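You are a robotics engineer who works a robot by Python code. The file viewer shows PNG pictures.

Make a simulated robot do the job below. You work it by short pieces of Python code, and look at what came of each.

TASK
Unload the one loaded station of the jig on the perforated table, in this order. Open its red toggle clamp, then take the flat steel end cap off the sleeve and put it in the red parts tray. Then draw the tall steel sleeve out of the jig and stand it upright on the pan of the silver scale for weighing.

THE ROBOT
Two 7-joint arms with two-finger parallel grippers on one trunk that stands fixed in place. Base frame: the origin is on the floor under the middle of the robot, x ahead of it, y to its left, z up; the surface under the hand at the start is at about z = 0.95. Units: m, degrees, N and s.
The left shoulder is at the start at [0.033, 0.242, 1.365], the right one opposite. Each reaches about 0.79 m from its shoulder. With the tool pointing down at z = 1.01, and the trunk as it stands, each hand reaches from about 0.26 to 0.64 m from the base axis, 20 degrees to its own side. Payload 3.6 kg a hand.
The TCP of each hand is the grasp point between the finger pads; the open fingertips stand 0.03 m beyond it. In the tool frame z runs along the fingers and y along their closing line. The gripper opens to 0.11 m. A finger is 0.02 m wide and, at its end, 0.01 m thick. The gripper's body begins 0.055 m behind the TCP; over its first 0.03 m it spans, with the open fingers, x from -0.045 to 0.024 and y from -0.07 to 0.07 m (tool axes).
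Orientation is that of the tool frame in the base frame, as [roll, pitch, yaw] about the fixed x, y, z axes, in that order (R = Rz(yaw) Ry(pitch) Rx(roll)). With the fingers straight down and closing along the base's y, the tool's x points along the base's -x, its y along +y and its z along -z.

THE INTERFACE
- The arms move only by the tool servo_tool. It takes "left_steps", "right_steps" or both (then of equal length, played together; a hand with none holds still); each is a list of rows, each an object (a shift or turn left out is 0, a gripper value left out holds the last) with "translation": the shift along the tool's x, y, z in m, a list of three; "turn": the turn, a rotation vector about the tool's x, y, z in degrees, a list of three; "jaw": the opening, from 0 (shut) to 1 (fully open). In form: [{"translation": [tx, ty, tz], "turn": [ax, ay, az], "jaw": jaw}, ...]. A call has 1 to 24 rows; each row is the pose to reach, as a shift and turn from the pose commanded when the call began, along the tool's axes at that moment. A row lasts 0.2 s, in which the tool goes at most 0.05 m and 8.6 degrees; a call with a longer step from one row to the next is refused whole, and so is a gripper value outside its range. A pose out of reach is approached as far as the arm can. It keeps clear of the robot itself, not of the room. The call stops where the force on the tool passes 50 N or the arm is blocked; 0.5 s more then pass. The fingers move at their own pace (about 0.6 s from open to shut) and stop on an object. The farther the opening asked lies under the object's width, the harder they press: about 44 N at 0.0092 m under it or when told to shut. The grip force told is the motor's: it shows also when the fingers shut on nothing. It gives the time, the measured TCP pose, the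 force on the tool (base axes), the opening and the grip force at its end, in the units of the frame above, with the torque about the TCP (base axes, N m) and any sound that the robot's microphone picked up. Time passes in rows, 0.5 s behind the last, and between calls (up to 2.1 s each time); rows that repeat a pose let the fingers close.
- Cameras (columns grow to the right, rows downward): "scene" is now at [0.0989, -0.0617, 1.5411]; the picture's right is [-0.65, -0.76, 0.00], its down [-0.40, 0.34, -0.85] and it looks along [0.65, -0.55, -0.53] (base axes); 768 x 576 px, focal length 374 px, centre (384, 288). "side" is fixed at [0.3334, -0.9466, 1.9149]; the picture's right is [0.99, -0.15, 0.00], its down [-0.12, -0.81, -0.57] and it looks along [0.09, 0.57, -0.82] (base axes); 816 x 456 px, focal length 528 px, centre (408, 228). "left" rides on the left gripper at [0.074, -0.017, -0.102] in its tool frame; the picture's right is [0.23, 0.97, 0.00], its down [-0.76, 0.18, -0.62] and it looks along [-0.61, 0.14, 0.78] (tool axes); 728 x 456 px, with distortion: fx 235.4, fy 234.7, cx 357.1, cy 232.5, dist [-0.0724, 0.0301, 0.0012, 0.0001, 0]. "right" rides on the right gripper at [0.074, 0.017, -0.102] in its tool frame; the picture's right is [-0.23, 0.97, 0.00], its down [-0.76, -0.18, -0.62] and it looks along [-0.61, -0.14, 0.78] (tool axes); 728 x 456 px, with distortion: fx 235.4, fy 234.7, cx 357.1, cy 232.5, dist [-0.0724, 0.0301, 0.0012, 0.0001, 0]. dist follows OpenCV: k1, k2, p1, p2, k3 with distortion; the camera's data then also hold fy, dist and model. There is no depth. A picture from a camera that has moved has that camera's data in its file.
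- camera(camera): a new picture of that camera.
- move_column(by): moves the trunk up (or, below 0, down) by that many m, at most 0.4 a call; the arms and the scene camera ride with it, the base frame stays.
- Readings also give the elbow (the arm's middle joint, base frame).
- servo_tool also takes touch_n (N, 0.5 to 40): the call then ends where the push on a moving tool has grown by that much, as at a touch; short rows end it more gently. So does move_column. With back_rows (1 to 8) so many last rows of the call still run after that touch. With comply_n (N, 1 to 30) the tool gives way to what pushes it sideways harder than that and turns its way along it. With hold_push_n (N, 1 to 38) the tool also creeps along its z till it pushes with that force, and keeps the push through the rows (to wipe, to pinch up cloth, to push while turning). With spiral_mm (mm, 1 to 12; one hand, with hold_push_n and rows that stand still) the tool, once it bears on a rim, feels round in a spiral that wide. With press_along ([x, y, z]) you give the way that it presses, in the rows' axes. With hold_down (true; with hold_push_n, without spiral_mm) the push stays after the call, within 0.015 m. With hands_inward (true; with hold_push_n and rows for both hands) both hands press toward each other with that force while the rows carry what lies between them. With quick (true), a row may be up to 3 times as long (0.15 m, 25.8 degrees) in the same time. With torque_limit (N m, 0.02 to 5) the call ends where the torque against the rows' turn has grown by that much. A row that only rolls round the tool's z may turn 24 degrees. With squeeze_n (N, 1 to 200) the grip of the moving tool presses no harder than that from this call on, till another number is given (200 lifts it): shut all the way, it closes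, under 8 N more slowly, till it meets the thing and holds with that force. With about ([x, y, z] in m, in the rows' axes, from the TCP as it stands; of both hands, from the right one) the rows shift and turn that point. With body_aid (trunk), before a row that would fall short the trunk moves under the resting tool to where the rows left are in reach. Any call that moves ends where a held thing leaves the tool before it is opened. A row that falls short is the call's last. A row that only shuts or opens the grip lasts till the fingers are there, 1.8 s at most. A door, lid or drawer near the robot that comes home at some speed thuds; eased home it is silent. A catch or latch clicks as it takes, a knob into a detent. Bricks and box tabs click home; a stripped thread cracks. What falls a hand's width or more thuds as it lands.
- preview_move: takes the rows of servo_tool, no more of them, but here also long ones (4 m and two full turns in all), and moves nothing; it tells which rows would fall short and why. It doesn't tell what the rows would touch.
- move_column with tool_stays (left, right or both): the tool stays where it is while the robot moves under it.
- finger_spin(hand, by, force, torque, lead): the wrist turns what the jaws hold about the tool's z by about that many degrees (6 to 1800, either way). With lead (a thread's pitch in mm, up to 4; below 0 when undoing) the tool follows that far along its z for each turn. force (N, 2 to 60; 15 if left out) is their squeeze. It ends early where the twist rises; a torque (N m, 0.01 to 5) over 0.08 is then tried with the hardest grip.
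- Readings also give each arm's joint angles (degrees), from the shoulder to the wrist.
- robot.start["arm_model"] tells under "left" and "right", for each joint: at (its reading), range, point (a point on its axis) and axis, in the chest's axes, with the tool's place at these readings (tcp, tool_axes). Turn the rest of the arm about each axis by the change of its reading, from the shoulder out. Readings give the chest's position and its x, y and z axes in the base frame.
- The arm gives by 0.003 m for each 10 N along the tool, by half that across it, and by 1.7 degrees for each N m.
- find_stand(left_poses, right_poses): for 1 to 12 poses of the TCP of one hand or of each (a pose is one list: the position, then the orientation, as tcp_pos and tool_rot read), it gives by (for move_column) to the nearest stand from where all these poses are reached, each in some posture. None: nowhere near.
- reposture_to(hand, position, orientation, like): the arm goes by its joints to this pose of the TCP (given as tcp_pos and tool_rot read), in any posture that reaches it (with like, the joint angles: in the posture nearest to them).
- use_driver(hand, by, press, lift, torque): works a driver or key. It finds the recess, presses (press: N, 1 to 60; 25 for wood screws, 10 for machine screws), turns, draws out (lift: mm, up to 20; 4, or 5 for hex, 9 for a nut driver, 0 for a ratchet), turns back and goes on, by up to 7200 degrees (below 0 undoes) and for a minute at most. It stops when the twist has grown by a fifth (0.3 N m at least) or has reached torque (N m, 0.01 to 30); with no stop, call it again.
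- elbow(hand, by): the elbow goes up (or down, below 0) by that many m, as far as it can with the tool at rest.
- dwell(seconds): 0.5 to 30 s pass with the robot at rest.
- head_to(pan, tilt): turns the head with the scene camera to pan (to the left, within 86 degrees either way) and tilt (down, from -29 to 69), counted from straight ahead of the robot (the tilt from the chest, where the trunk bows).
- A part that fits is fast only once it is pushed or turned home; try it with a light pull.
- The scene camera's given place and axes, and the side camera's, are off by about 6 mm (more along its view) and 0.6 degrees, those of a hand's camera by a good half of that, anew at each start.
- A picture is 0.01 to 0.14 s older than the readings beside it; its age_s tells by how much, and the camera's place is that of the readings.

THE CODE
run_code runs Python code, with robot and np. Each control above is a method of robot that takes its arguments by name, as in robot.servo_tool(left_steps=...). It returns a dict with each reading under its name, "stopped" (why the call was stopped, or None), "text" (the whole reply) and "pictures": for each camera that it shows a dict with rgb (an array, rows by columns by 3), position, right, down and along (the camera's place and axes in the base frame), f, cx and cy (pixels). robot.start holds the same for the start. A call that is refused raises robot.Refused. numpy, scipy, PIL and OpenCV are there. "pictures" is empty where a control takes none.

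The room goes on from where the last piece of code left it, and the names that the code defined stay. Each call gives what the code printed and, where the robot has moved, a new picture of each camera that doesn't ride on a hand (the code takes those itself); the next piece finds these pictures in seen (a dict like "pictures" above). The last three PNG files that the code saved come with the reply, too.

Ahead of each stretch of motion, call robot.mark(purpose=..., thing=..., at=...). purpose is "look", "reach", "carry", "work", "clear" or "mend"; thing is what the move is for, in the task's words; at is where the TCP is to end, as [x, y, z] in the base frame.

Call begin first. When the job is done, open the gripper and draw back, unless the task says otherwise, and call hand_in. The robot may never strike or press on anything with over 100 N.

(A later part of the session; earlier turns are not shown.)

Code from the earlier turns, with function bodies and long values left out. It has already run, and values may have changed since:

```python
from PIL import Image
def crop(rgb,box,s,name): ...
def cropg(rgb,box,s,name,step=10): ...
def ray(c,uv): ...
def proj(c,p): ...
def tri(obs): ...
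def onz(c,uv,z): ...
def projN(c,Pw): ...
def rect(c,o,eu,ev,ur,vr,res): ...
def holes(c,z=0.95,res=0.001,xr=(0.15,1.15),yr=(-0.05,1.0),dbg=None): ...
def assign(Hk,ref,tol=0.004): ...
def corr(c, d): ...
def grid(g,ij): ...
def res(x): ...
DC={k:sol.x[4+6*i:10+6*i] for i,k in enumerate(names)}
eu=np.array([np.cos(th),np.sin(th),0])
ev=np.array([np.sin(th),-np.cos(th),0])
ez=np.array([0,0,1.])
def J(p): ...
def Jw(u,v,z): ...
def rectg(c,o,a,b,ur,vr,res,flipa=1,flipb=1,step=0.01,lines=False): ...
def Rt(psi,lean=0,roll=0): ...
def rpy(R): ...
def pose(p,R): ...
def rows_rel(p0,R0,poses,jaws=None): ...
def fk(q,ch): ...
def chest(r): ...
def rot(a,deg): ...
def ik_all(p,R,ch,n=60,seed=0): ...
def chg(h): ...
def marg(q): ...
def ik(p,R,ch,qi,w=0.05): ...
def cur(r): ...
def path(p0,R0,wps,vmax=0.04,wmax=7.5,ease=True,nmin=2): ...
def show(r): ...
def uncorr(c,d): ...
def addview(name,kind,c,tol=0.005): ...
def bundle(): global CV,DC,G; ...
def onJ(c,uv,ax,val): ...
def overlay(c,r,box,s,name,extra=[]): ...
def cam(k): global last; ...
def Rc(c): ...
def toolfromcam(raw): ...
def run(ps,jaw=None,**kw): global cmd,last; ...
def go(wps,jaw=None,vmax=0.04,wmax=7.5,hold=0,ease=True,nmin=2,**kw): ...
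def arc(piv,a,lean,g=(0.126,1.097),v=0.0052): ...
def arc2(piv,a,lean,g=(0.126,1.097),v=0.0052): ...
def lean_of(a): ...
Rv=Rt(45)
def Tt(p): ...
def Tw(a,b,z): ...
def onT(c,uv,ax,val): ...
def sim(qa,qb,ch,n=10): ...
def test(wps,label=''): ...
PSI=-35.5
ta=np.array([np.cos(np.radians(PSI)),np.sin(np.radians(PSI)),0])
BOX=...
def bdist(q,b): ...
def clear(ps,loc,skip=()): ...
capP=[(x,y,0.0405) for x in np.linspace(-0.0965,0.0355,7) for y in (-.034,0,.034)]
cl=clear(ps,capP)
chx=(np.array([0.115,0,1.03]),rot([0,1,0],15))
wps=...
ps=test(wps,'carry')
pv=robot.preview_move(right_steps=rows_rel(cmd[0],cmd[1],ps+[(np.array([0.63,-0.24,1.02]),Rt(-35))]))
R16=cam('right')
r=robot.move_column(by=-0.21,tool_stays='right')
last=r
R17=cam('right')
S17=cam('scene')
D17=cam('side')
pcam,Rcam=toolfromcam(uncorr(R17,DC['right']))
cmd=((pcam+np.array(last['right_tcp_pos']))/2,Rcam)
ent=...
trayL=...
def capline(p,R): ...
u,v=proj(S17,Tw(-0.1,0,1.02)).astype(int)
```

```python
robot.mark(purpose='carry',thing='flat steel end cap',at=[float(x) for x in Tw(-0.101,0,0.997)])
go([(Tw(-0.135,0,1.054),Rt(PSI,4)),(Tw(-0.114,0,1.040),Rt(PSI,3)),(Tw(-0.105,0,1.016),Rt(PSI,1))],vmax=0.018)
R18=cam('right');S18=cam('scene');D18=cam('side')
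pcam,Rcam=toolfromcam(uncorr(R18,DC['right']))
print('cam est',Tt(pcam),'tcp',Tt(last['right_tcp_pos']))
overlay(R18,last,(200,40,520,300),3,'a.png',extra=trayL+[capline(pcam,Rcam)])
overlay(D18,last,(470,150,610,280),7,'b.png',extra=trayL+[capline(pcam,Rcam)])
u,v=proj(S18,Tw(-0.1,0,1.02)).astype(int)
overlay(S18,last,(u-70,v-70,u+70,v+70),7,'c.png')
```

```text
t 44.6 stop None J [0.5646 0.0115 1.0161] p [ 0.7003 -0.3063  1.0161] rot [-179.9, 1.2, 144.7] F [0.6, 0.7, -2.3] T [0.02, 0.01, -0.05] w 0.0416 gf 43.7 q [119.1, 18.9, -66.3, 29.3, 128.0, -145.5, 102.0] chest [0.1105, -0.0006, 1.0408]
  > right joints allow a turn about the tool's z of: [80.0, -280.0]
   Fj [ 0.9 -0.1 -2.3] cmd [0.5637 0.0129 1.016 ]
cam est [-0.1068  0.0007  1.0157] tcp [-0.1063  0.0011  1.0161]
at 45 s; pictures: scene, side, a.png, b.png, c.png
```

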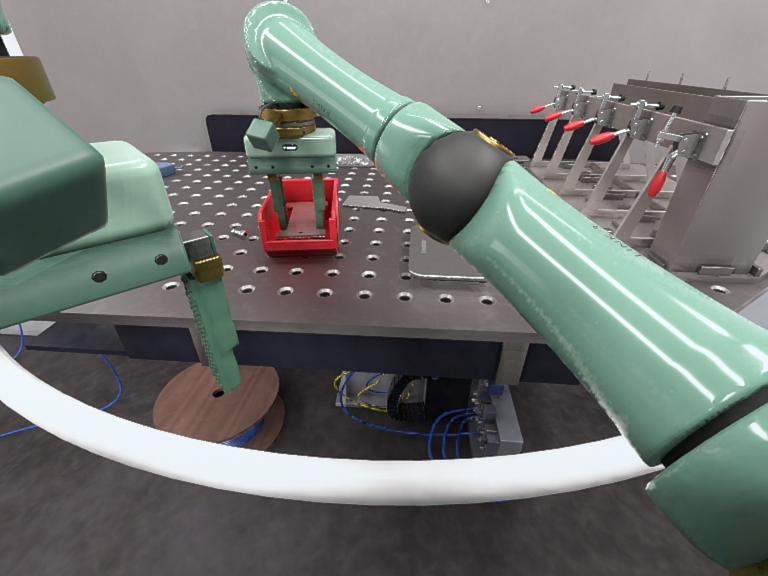

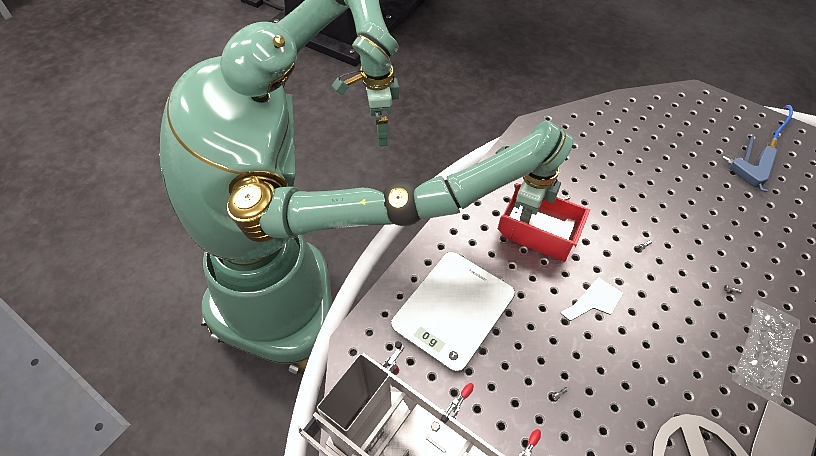

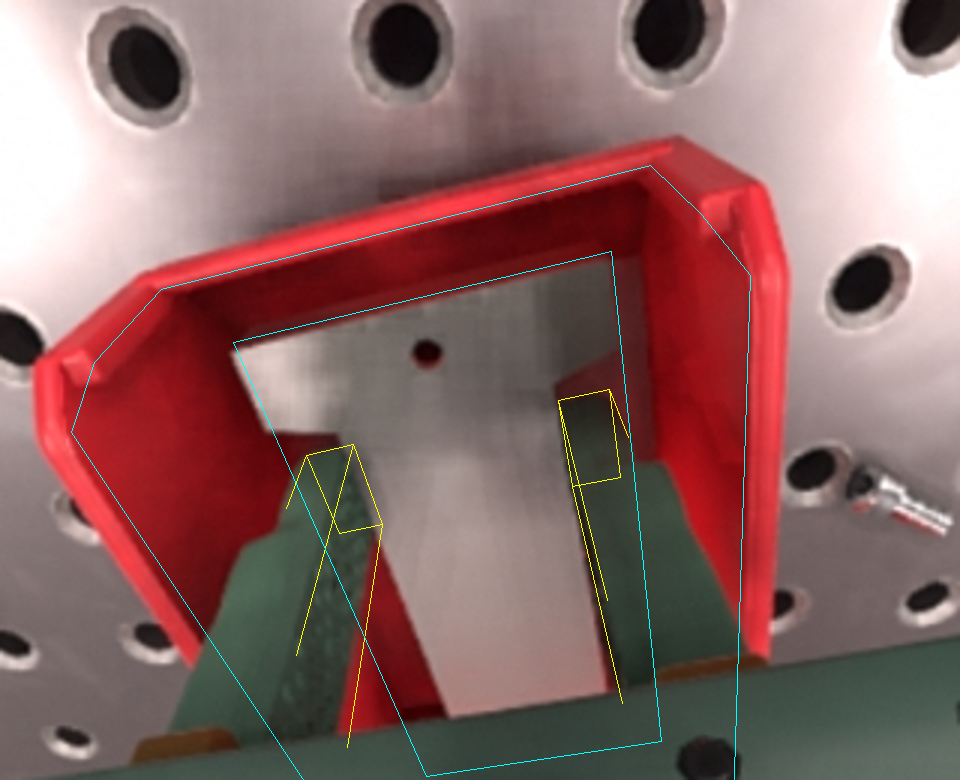

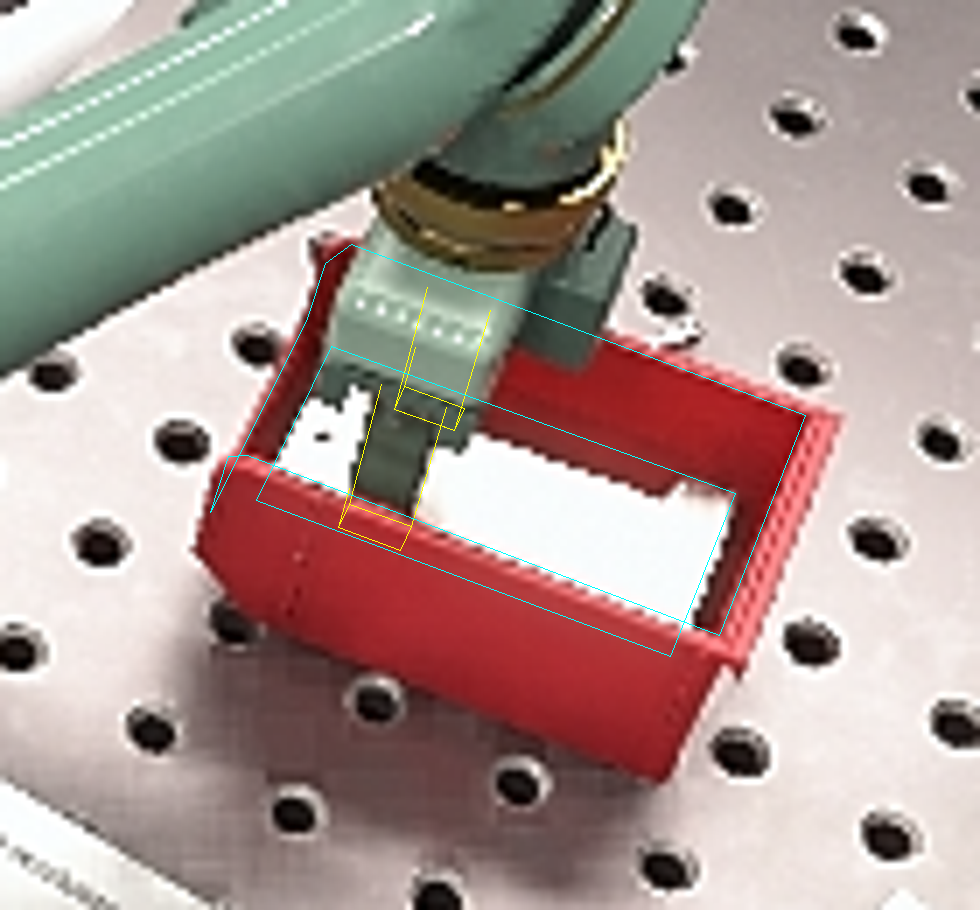

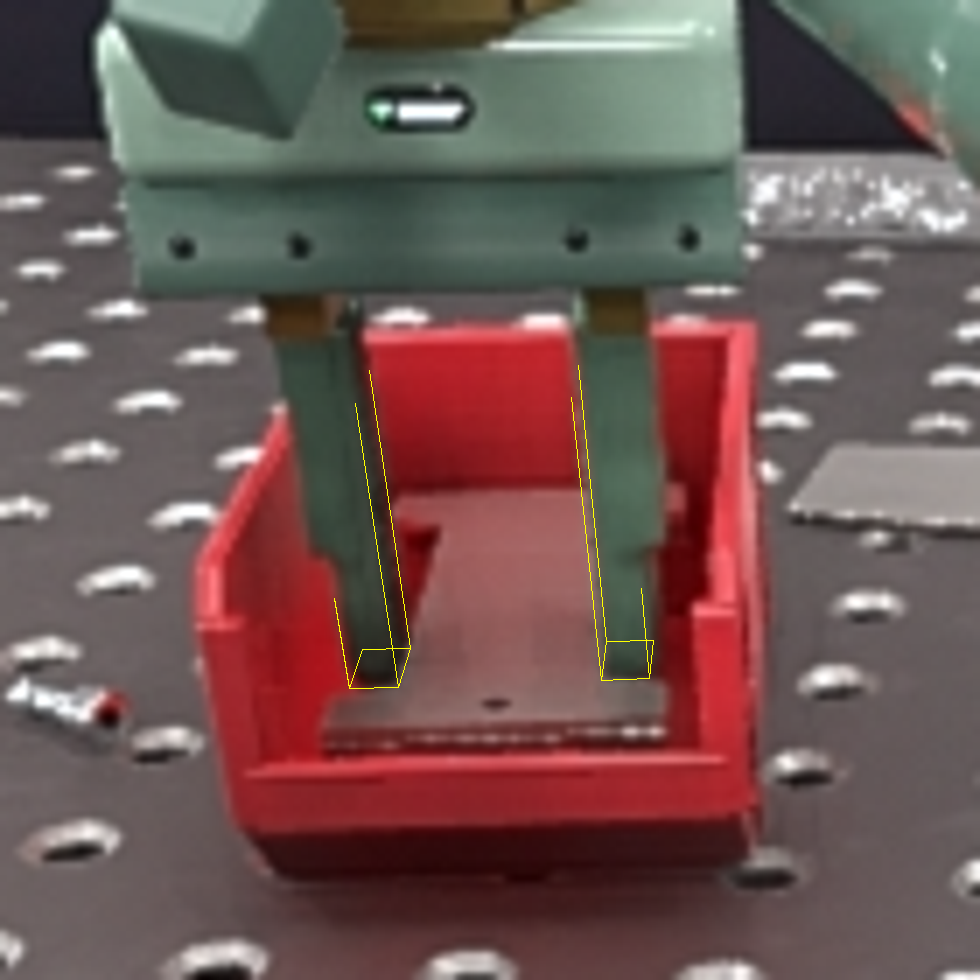

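```python
cmd=(Tw(-0.1062,0.0007,1.016),cmd[1])
ps=[(Tw(a,0.0003,z),Rt(PSI,l)) for a,z,l in [(-0.1035,1.011,0.3),(-0.1015,1.006,-0.5),(-0.1005,1.002,-1.2),(-0.1003,0.9995,-1.3),(-0.1003,0.9975,-1.3),(-0.1003,0.9955,-1.3),(-0.1003,0.9935,-1.3),(-0.1003,0.9915,-1.3),(-0.1003,0.9895,-1.3)]]
run(ps,touch_n=2.5)
R19=cam('right');S19=cam('scene');D19=cam('side')
pcam,Rcam=toolfromcam(uncorr(R19,DC['right']))
print('cam est',Tt(pcam),'tcp',Tt(last['right_tcp_pos']))
overlay(R19,last,(200,40,520,300),3,'a.png',extra=trayL+[capline(pcam,Rcam)])
u,v=proj(S19,Tw(-0.1,0,1.02)).astype(int)
overlay(S19,last,(u-70,v-70,u+70,v+70),7,'c.png')
```

```text
t 46.6 stop stopped in row 8 (right hand): the force on the tool changed by as much as was asked; the commanded pose now lies on the row's line, as far along as the tool got J [0.5661 0.0168 0.9954] p [ 0.7051 -0.309   0.9954] rot [180.0, -1.1, 144.7] F [-0.3, 1.1, 0.0] T [-0.05, -0.03, 0.08] w 0.0416 gf 43.6 q [118.0, 13.2, -59.2, 15.6, 115.3, -140.5, 90.3] chest [0.1108, 0.0001, 1.0448]
  > right joints allow a turn about the tool's z of: [90.0, -260.0]
  > stopped in row 8 (right hand): the force on the tool changed by as much as was asked; the commanded pose now lies on the row's line, as far along as the tool got
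   Fj [ 0.6 -1.   0. ] cmd [0.5661 0.0168 0.9954]
cam est [-0.1003  0.0005  0.9954] tcp [-0.1008  0.0017  0.9954]
at 47 s; pictures: scene, side, a.png, c.png
```

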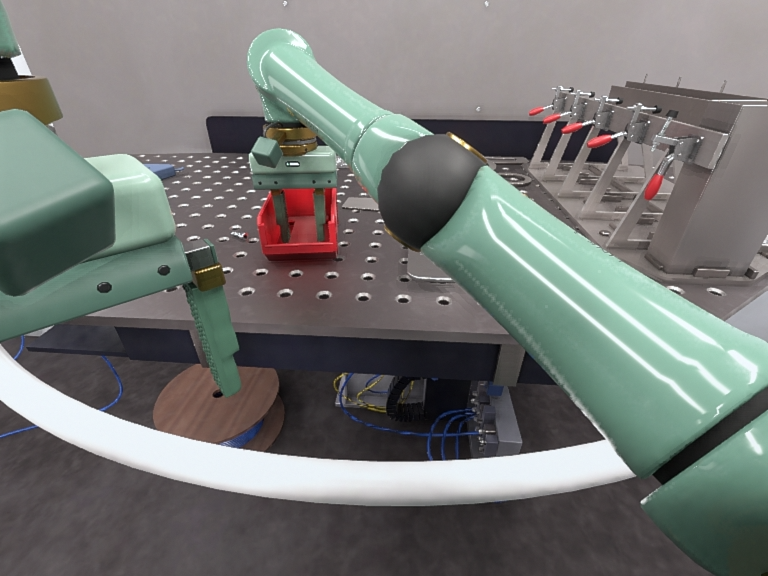

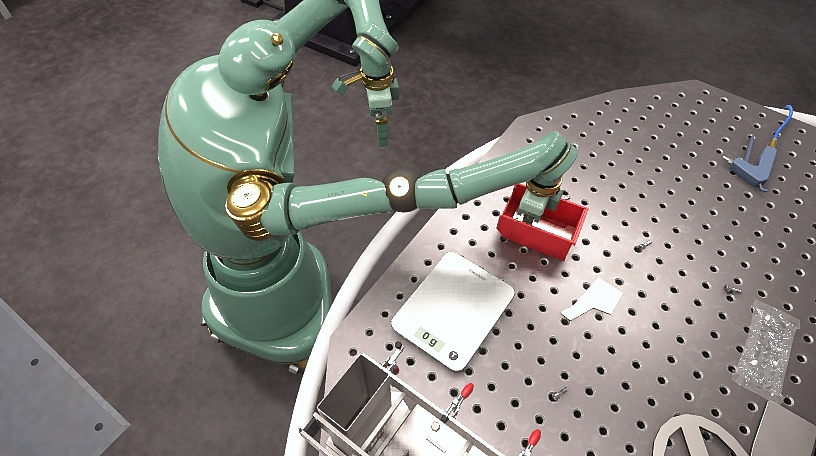

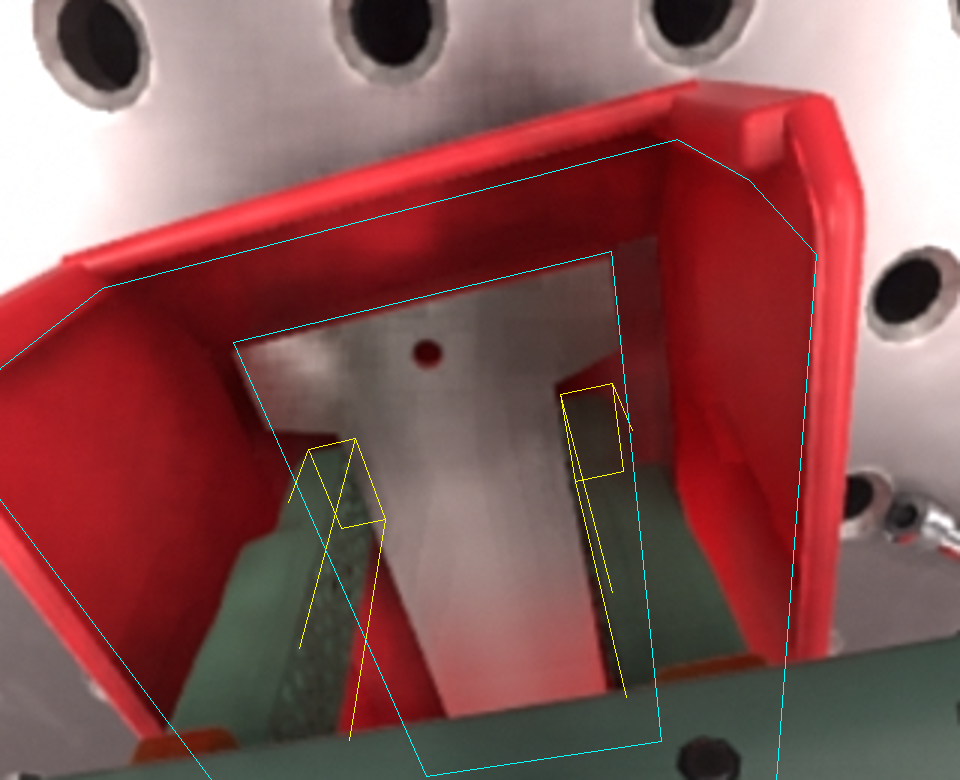

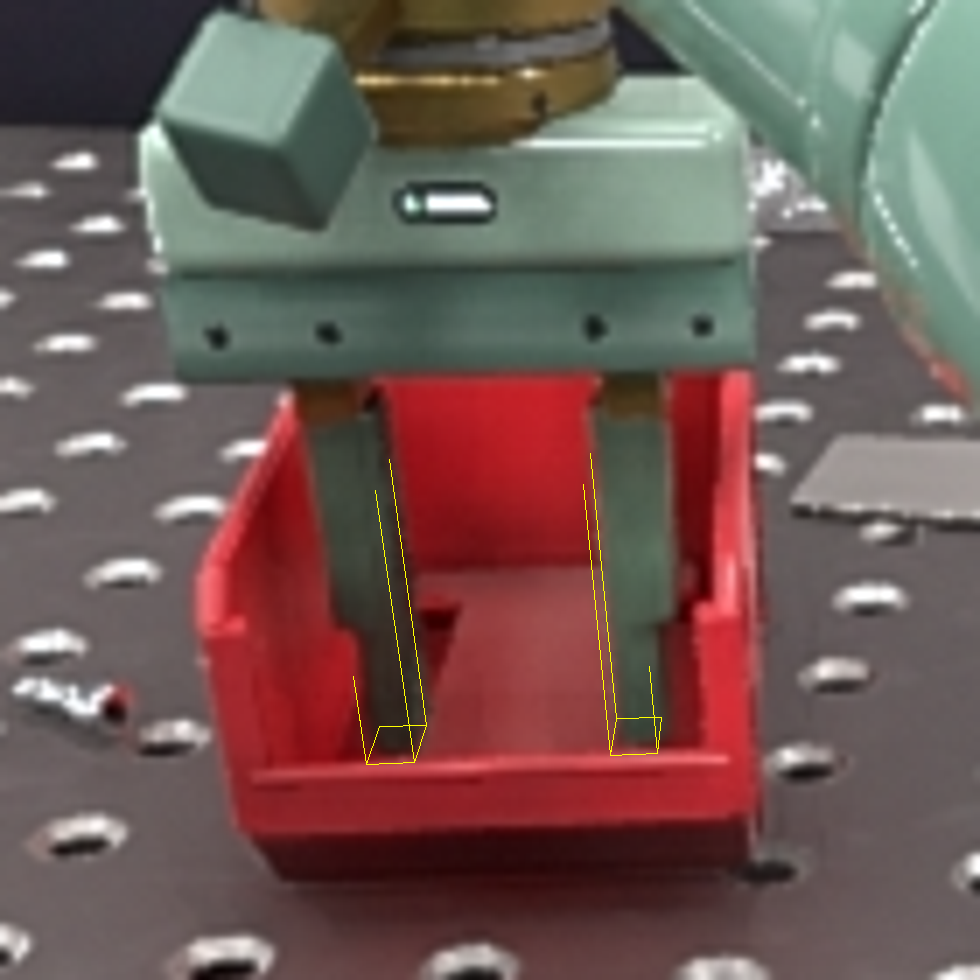

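```python
cmd=(Tw(-0.1004,0.0007,0.9954),Rt(PSI,-1.1))
wps=[(Tw(-0.104,0.0005,1.03),Rt(PSI,1)),(Tw(-0.125,-0.002,1.068),Rt(PSI,3)),(np.array([0.61,-0.325,1.074]),Rt(-25,3)),(np.array([0.54,-0.42,1.06]),Rt(-5,2))]
ps=[cmd]+path(cmd[0],cmd[1],wps,vmax=0.035)
pv=robot.preview_move(right_steps=rows_rel(cmd[0],cmd[1],ps));print(pv['text'],[np.round(Tt(p[0]),3) for p in ps])
if 'every row' in pv['text']:
    robot.mark(purpose='clear',thing='flat steel end cap',at=[0.54,-0.42,1.06])
    run(ps,jaw=[0.435]*6+[0.75]*(len(ps)-6))
    if last['stopped'] is None:
        robot.mark(purpose='reach',thing='tall steel sleeve',at=[float(x) for x in Jw(0.008,0,1.148)])
        last=robot.move_column(by=0.26);show(last)
S20=cam('scene');D20=cam('side');R20=cam('right')
overlay(D20,last,(470,150,610,280),7,'b.png',extra=trayL)
u,v=proj(S20,Tw(-0.07,0,1.0)).astype(int)
cropg(S20['rgb'],(u-55,v-55,u+55,v+55),8,'c.png')
Image.fromarray(rectg(D20,Jw(0,0,1.1628),eu,ev,(-0.1,0.13),(-0.06,0.06),0.0002,flipa=-1,flipb=-1)).save('a.png')
```

```text
every row is in reach [array([-0.1  ,  0.001,  0.995]), array([-0.101,  0.001,  1.013]), array([-0.11 ,  0.001,  1.048]), array([-0.129, -0.005,  1.069]), array([-0.15 , -0.033,  1.073]), array([-0.168, -0.065,  1.074]), array([-0.177, -0.095,  1.073]), array([-0.179, -0.129,  1.07 ]), array([-0.175, -0.166,  1.064]), array([-0.171, -0.185,  1.06 ])]
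t 49.5 stop None J [ 0.3713 -0.0188  1.06  ] p [ 0.542  -0.4212  1.06  ] rot [179.9, 1.6, 175.0] F [0.3, 0.1, 0.2] T [-0.05, -0.03, -0.03] w 0.0822 gf 0.0 q [139.3, 60.3, -95.1, 81.8, 162.0, -147.7, 88.2] chest [0.1111, -0.0006, 1.0403]
  > right joints allow a turn about the tool's z of: [110.0, -260.0]
   Fj [0.3 0.1 0.2] cmd [ 0.3708 -0.021   1.06  ]
t 53.3 stop None J [ 0.371  -0.0199  1.3188] p [ 0.541  -0.4206  1.3188] rot [-179.9, 1.8, 174.9] F [0.6, -0.8, -0.1] T [-0.03, 0.03, 0.01] w 0.0822 gf 0.0 q [122.0, 43.5, -102.0, 53.0, 152.2, -135.9, 65.2] chest [0.0243, -0.0001, 1.3035]
at 53 s; pictures: scene, side, b.png, c.png, a.png
```

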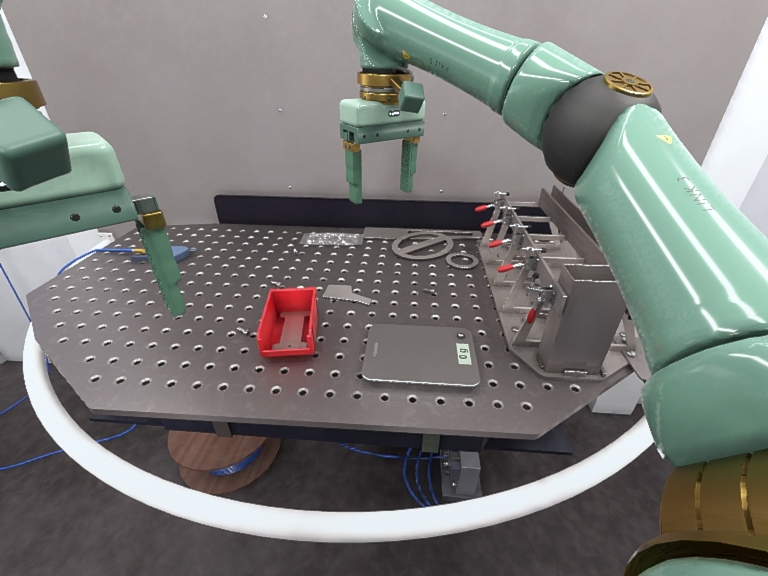

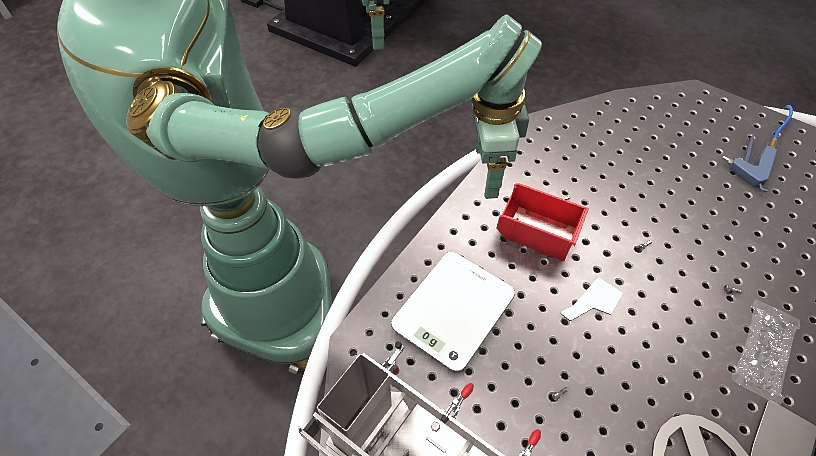

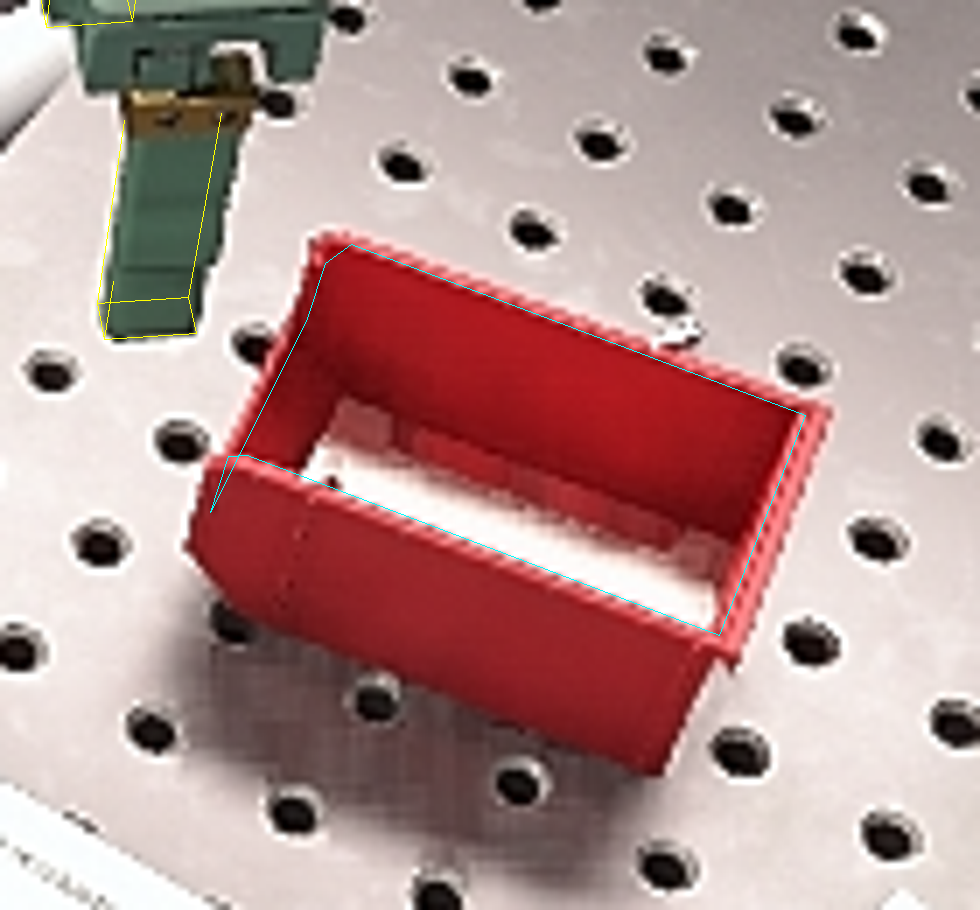

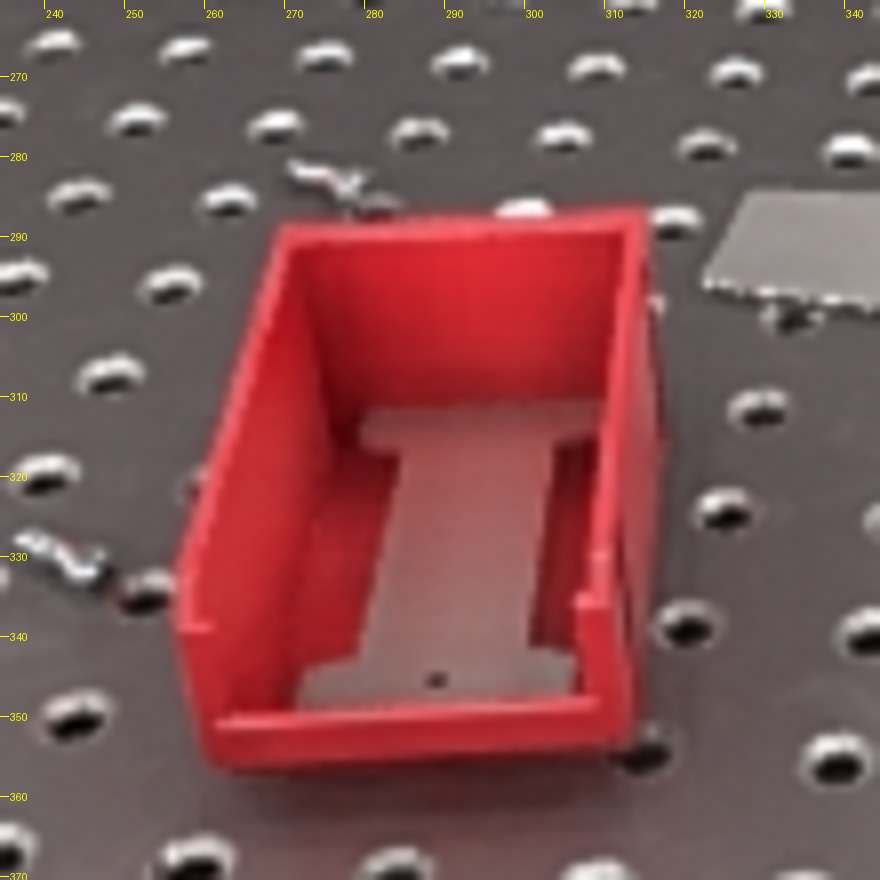

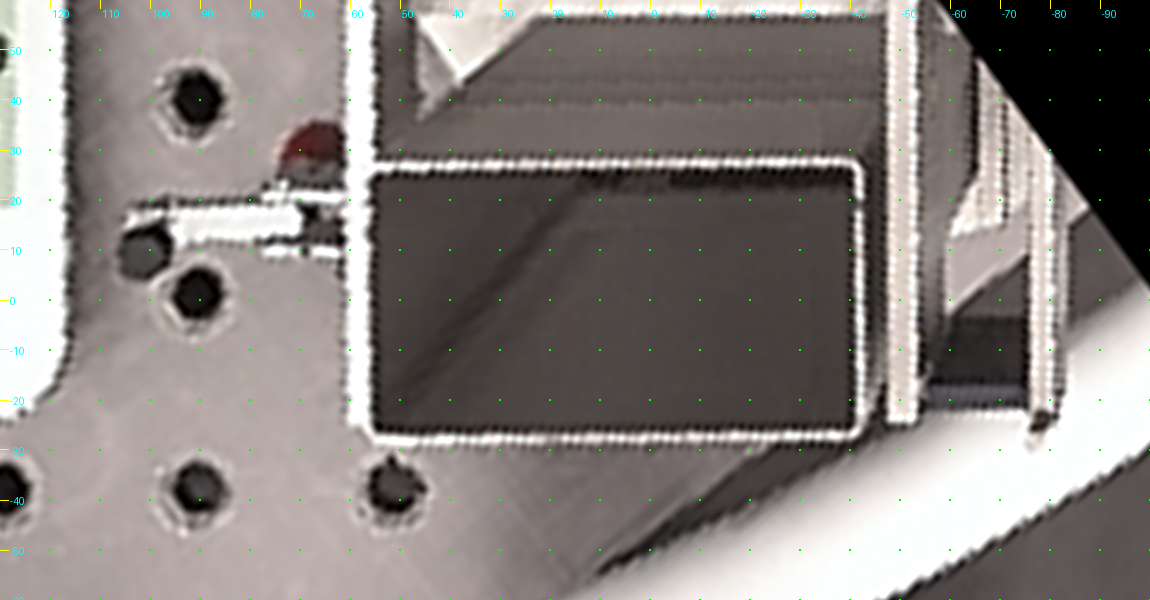

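```python
pcam,Rcam=toolfromcam(uncorr(R20,DC['right']));cmd=((pcam+np.array(last['right_tcp_pos']))/2,Rcam)
US=0.007;ZG=1.150
wps=[(Jw(0.15,-0.008,1.262),Rt(27)),(Jw(0.04,0,1.228),Rt(42)),(Jw(US,0,1.205),Rv)]
ps=path(cmd[0],cmd[1],wps,vmax=0.042)
rest=[(Jw(US,0,ZG),Rv),(Jw(US-.002,0,ZG+.035),Rv),(Jw(US-.002,-.06,ZG+.036),Rv),(Jw(.05,-.09,ZG+.037),Rv),(Jw(.14,-.08,ZG+.04),Rv),(Jw(.23,-.03,ZG+.04),Rv),(Jw(.305,0,ZG+.03),Rv),(Jw(.305,0,ZG+.01),Rv),(Jw(.305,0,ZG+.09),Rv)]
pv=robot.preview_move(right_steps=rows_rel(cmd[0],cmd[1],ps+rest));print(len(ps),pv['text'])
print([np.round(J(p[0]),3) for p in ps])
if 'every row' in pv['text']:
    run(ps,jaw=0.75)
    R21=cam('right');S21=cam('scene')
    pcam,Rcam=toolfromcam(uncorr(R21,DC['right']));print('cam est',J(pcam))
    slvL=[[Jw(u,v,z) for u,v in [(-.0425,.028),(.0565,.028),(.0565,-.028),(-.0425,-.028),(-.0425,.028)]] for z in (1.1628,0.958)]
    overlay(R21,last,(180,40,540,300),3,'a.png',extra=slvL)
```

```text
10 every row is in reach
[array([ 0.35 , -0.018,  1.314]), array([ 0.309, -0.017,  1.304]), array([ 0.267, -0.015,  1.294]), array([ 0.226, -0.013,  1.283]), array([ 0.185, -0.01 ,  1.272]), array([ 0.144, -0.008,  1.26 ]), array([ 0.102, -0.004,  1.249]), array([ 0.061, -0.001,  1.237]), array([0.024, 0.   , 1.218]), array([ 0.007, -0.   ,  1.205])]
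t 55.8 stop None J [ 0.0056 -0.0003  1.2072] p [ 0.2958 -0.6923  1.2072] rot [179.9, 0.4, -135.2] F [0.0, 0.5, 0.7] T [0.0, -0.02, -0.02] w 0.0822 gf 0.1 q [114.4, 92.6, -90.1, 70.1, 136.2, -140.2, -14.6] chest [0.0238, 0.0012, 1.3038]
  > right joints allow a turn about the tool's z of: [180.0, -150.0]
   Fj [ 0.4 -0.4  0.7] cmd [ 0.007 -0.     1.205]
cam est [ 0.0055 -0.0015  1.2065]
at 56 s; pictures: scene, side, a.png
```

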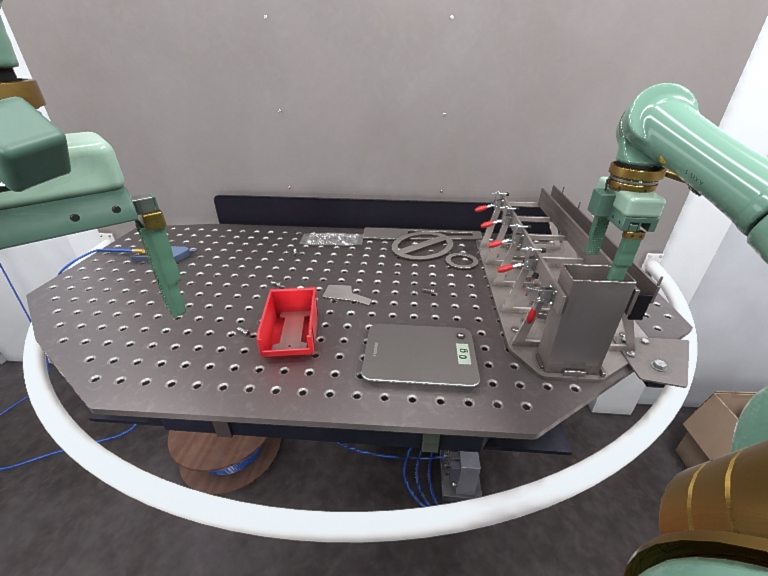

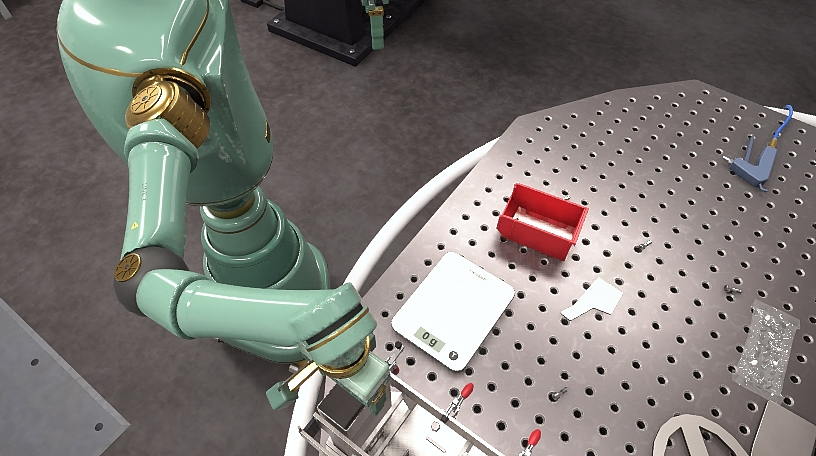

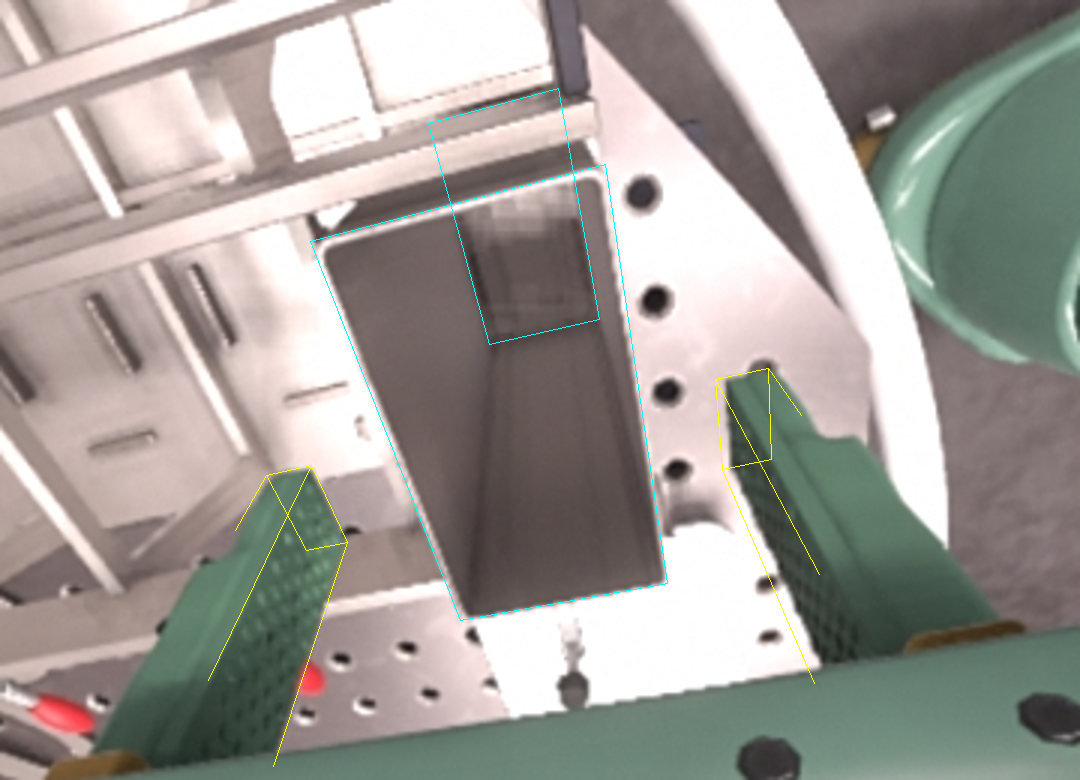

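```python
d0=CV['side0']
o,a=ray(d0,(399,398));_,b=ray(d0,(362,448));n=np.cross(a,b)
for uv in [(230,129),(246,160),(261,190)]:
    o2,d=ray(R21,uv);t=((o-o2)@n)/(d@n);print(J(o2+t*d))
Image.fromarray(R21['rgb']).resize((1456,912),Image.LANCZOS).save('a.png')
cropg(S21['rgb'],(510,220,690,390),6,'b.png')
```

```text
[-0.0455  0.0598  1.1628]
[-0.0263  0.0598  1.1632]
[-0.005   0.0599  1.1641]
at 56 s; pictures: a.png, b.png
```

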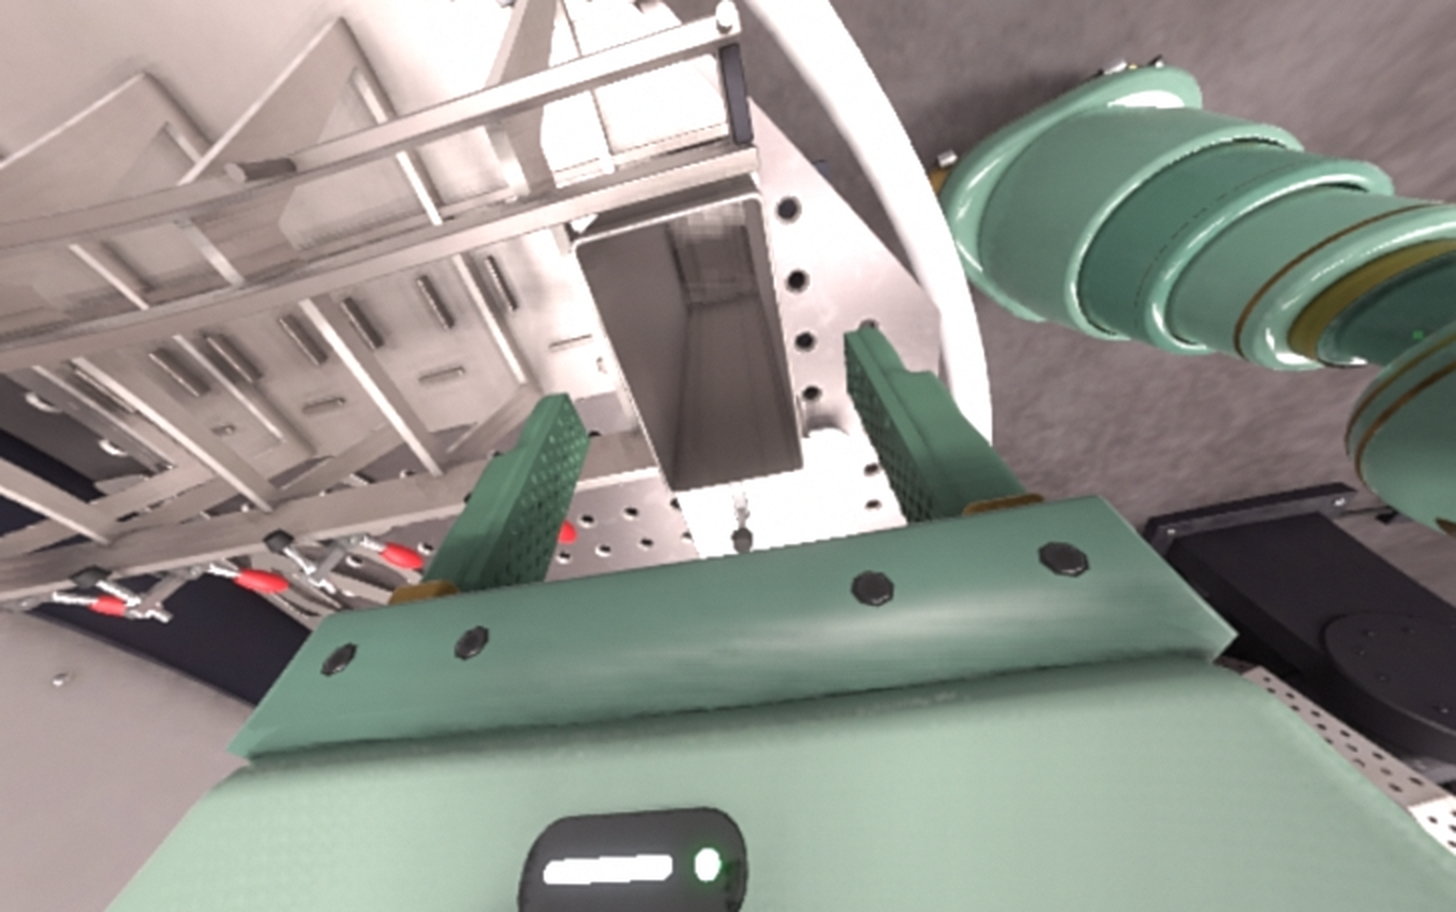

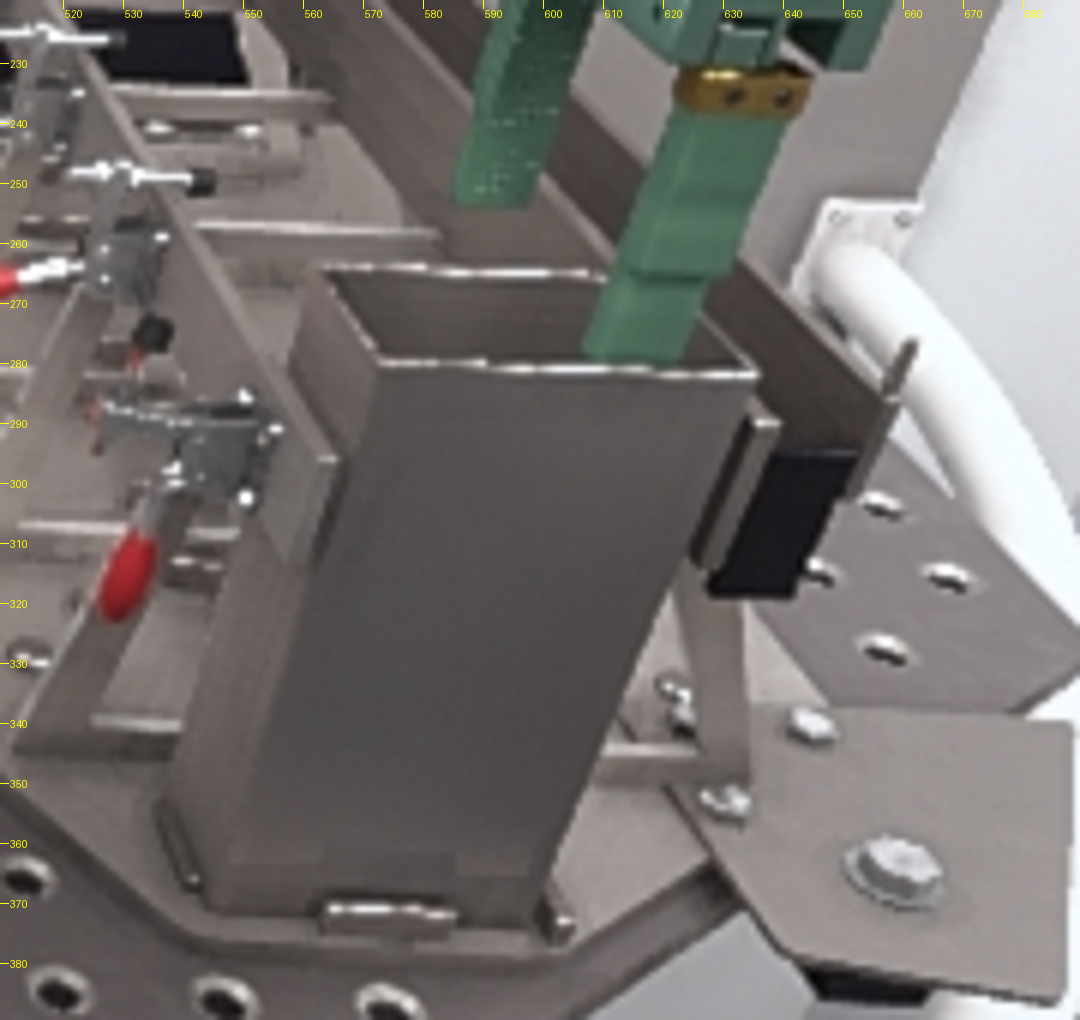

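```python
o2,d=ray(R21,(292.5,111.5));t=((o-o2)@n)/(d@n);pb=J(o2+t*d);print('bar behind sleeve',pb)
o,a=ray(d0,(416,404));_,b=ray(d0,(375,455));n2=np.cross(a,b)
print('next bar (same kind)',onJ(R21,(152,151),0,-0.0445),onJ(R21,(218,236),0,0.056))
ZG=1.153
if pb[2]<1.112:
    cmd=(Jw(0.0058,-0.0007,1.2063),Rt(44.8,0.3))
    pg=Jw(US,0,ZG)
    ps=path(cmd[0],cmd[1],[(pg,Rv)],vmax=0.018)
    run(ps+[(pg,Rv)]*2,jaw=[0.72]*len(ps)+[0.0,0.0])
R22=cam('right');S22=cam('scene')
overlay(R22,last,(120,20,600,320),2,'a.png',extra=slvL)
```

```text
bar behind sleeve [-0.0341  0.044   1.0808]
next bar (same kind) [-0.0445  0.123   1.1532] [0.056  0.1597 1.1135]
t 57.7 stop None J [ 0.0079 -0.0006  1.1497] p [ 0.2972 -0.6905  1.1497] rot [-180.0, -0.3, -134.7] F [0.7, -0.4, 2.7] T [0.1, 0.11, -0.02] w 0.0558 gf 43.4 q [108.9, 95.3, -95.7, 73.2, 128.0, -122.6, -25.2] chest [0.0238, 0.0011, 1.3038]
  > right joints allow a turn about the tool's z of: [200.0, -150.0]
   Fj [0.2 0.8 2.7] cmd [ 0.007 -0.     1.153]
at 58 s; pictures: scene, side, a.png
```

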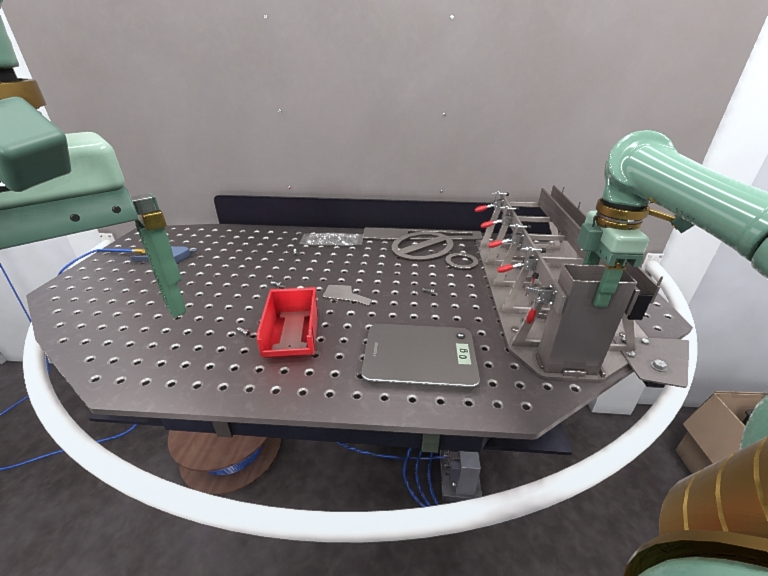

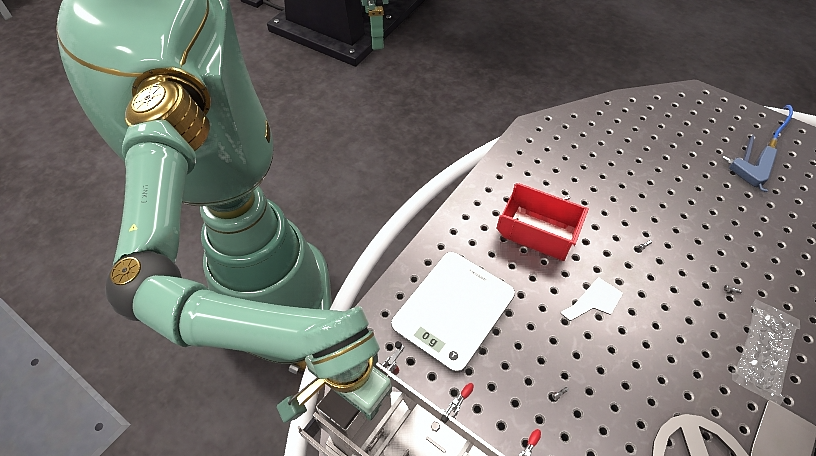

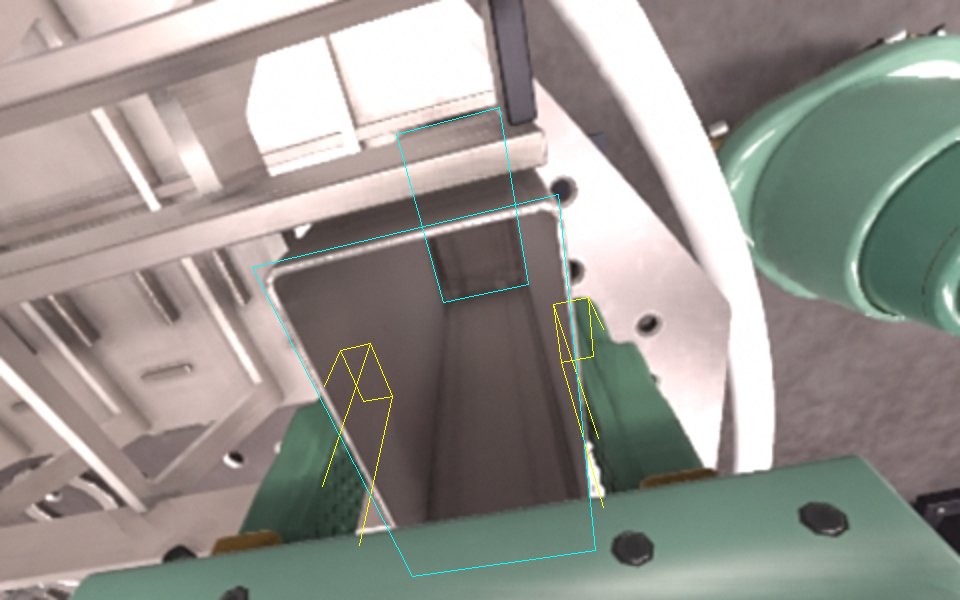

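```python
robot.mark(purpose='carry',thing='tall steel sleeve',at=[float(x) for x in Jw(0.305,0,1.165)])
c0=cmd[0].copy()
run([(c0+d*ez-e*eu,Rv) for d,e in [(0.005,0),(0.013,0.0005),(0.025,0.001),(0.037,0.0012),(0.044,0.0012)]])
S23=cam('scene');R23=cam('right')
print('cam est',J(toolfromcam(uncorr(R23,DC['right']))[0]))
Image.fromarray(rectg(S23,Jw(0,-0.028,0),eu,ez,(-0.11,0.14),(0.94,1.24),0.0003,flipa=-1,flipb=-1)).save('a.png')
```

```text
t 59.6 stop None J [0.0088 0.0005 1.1942] p [ 0.2986 -0.6906  1.1942] rot [-180.0, -0.2, -134.8] F [0.2, 0.7, -5.6] T [-0.04, -0.01, 0.0] w 0.0558 gf 44.5 q [110.3, 93.0, -88.7, 71.0, 133.8, -135.8, -17.4] chest [0.0244, -0.0016, 1.303]
  > right joints allow a turn about the tool's z of: [190.0, -150.0]
   Fj [ 0.6 -0.4 -5.6] cmd [ 0.0058 -0.      1.197 ]
cam est [0.0069 0.0002 1.1942]
at 60 s; pictures: scene, side, a.png
```

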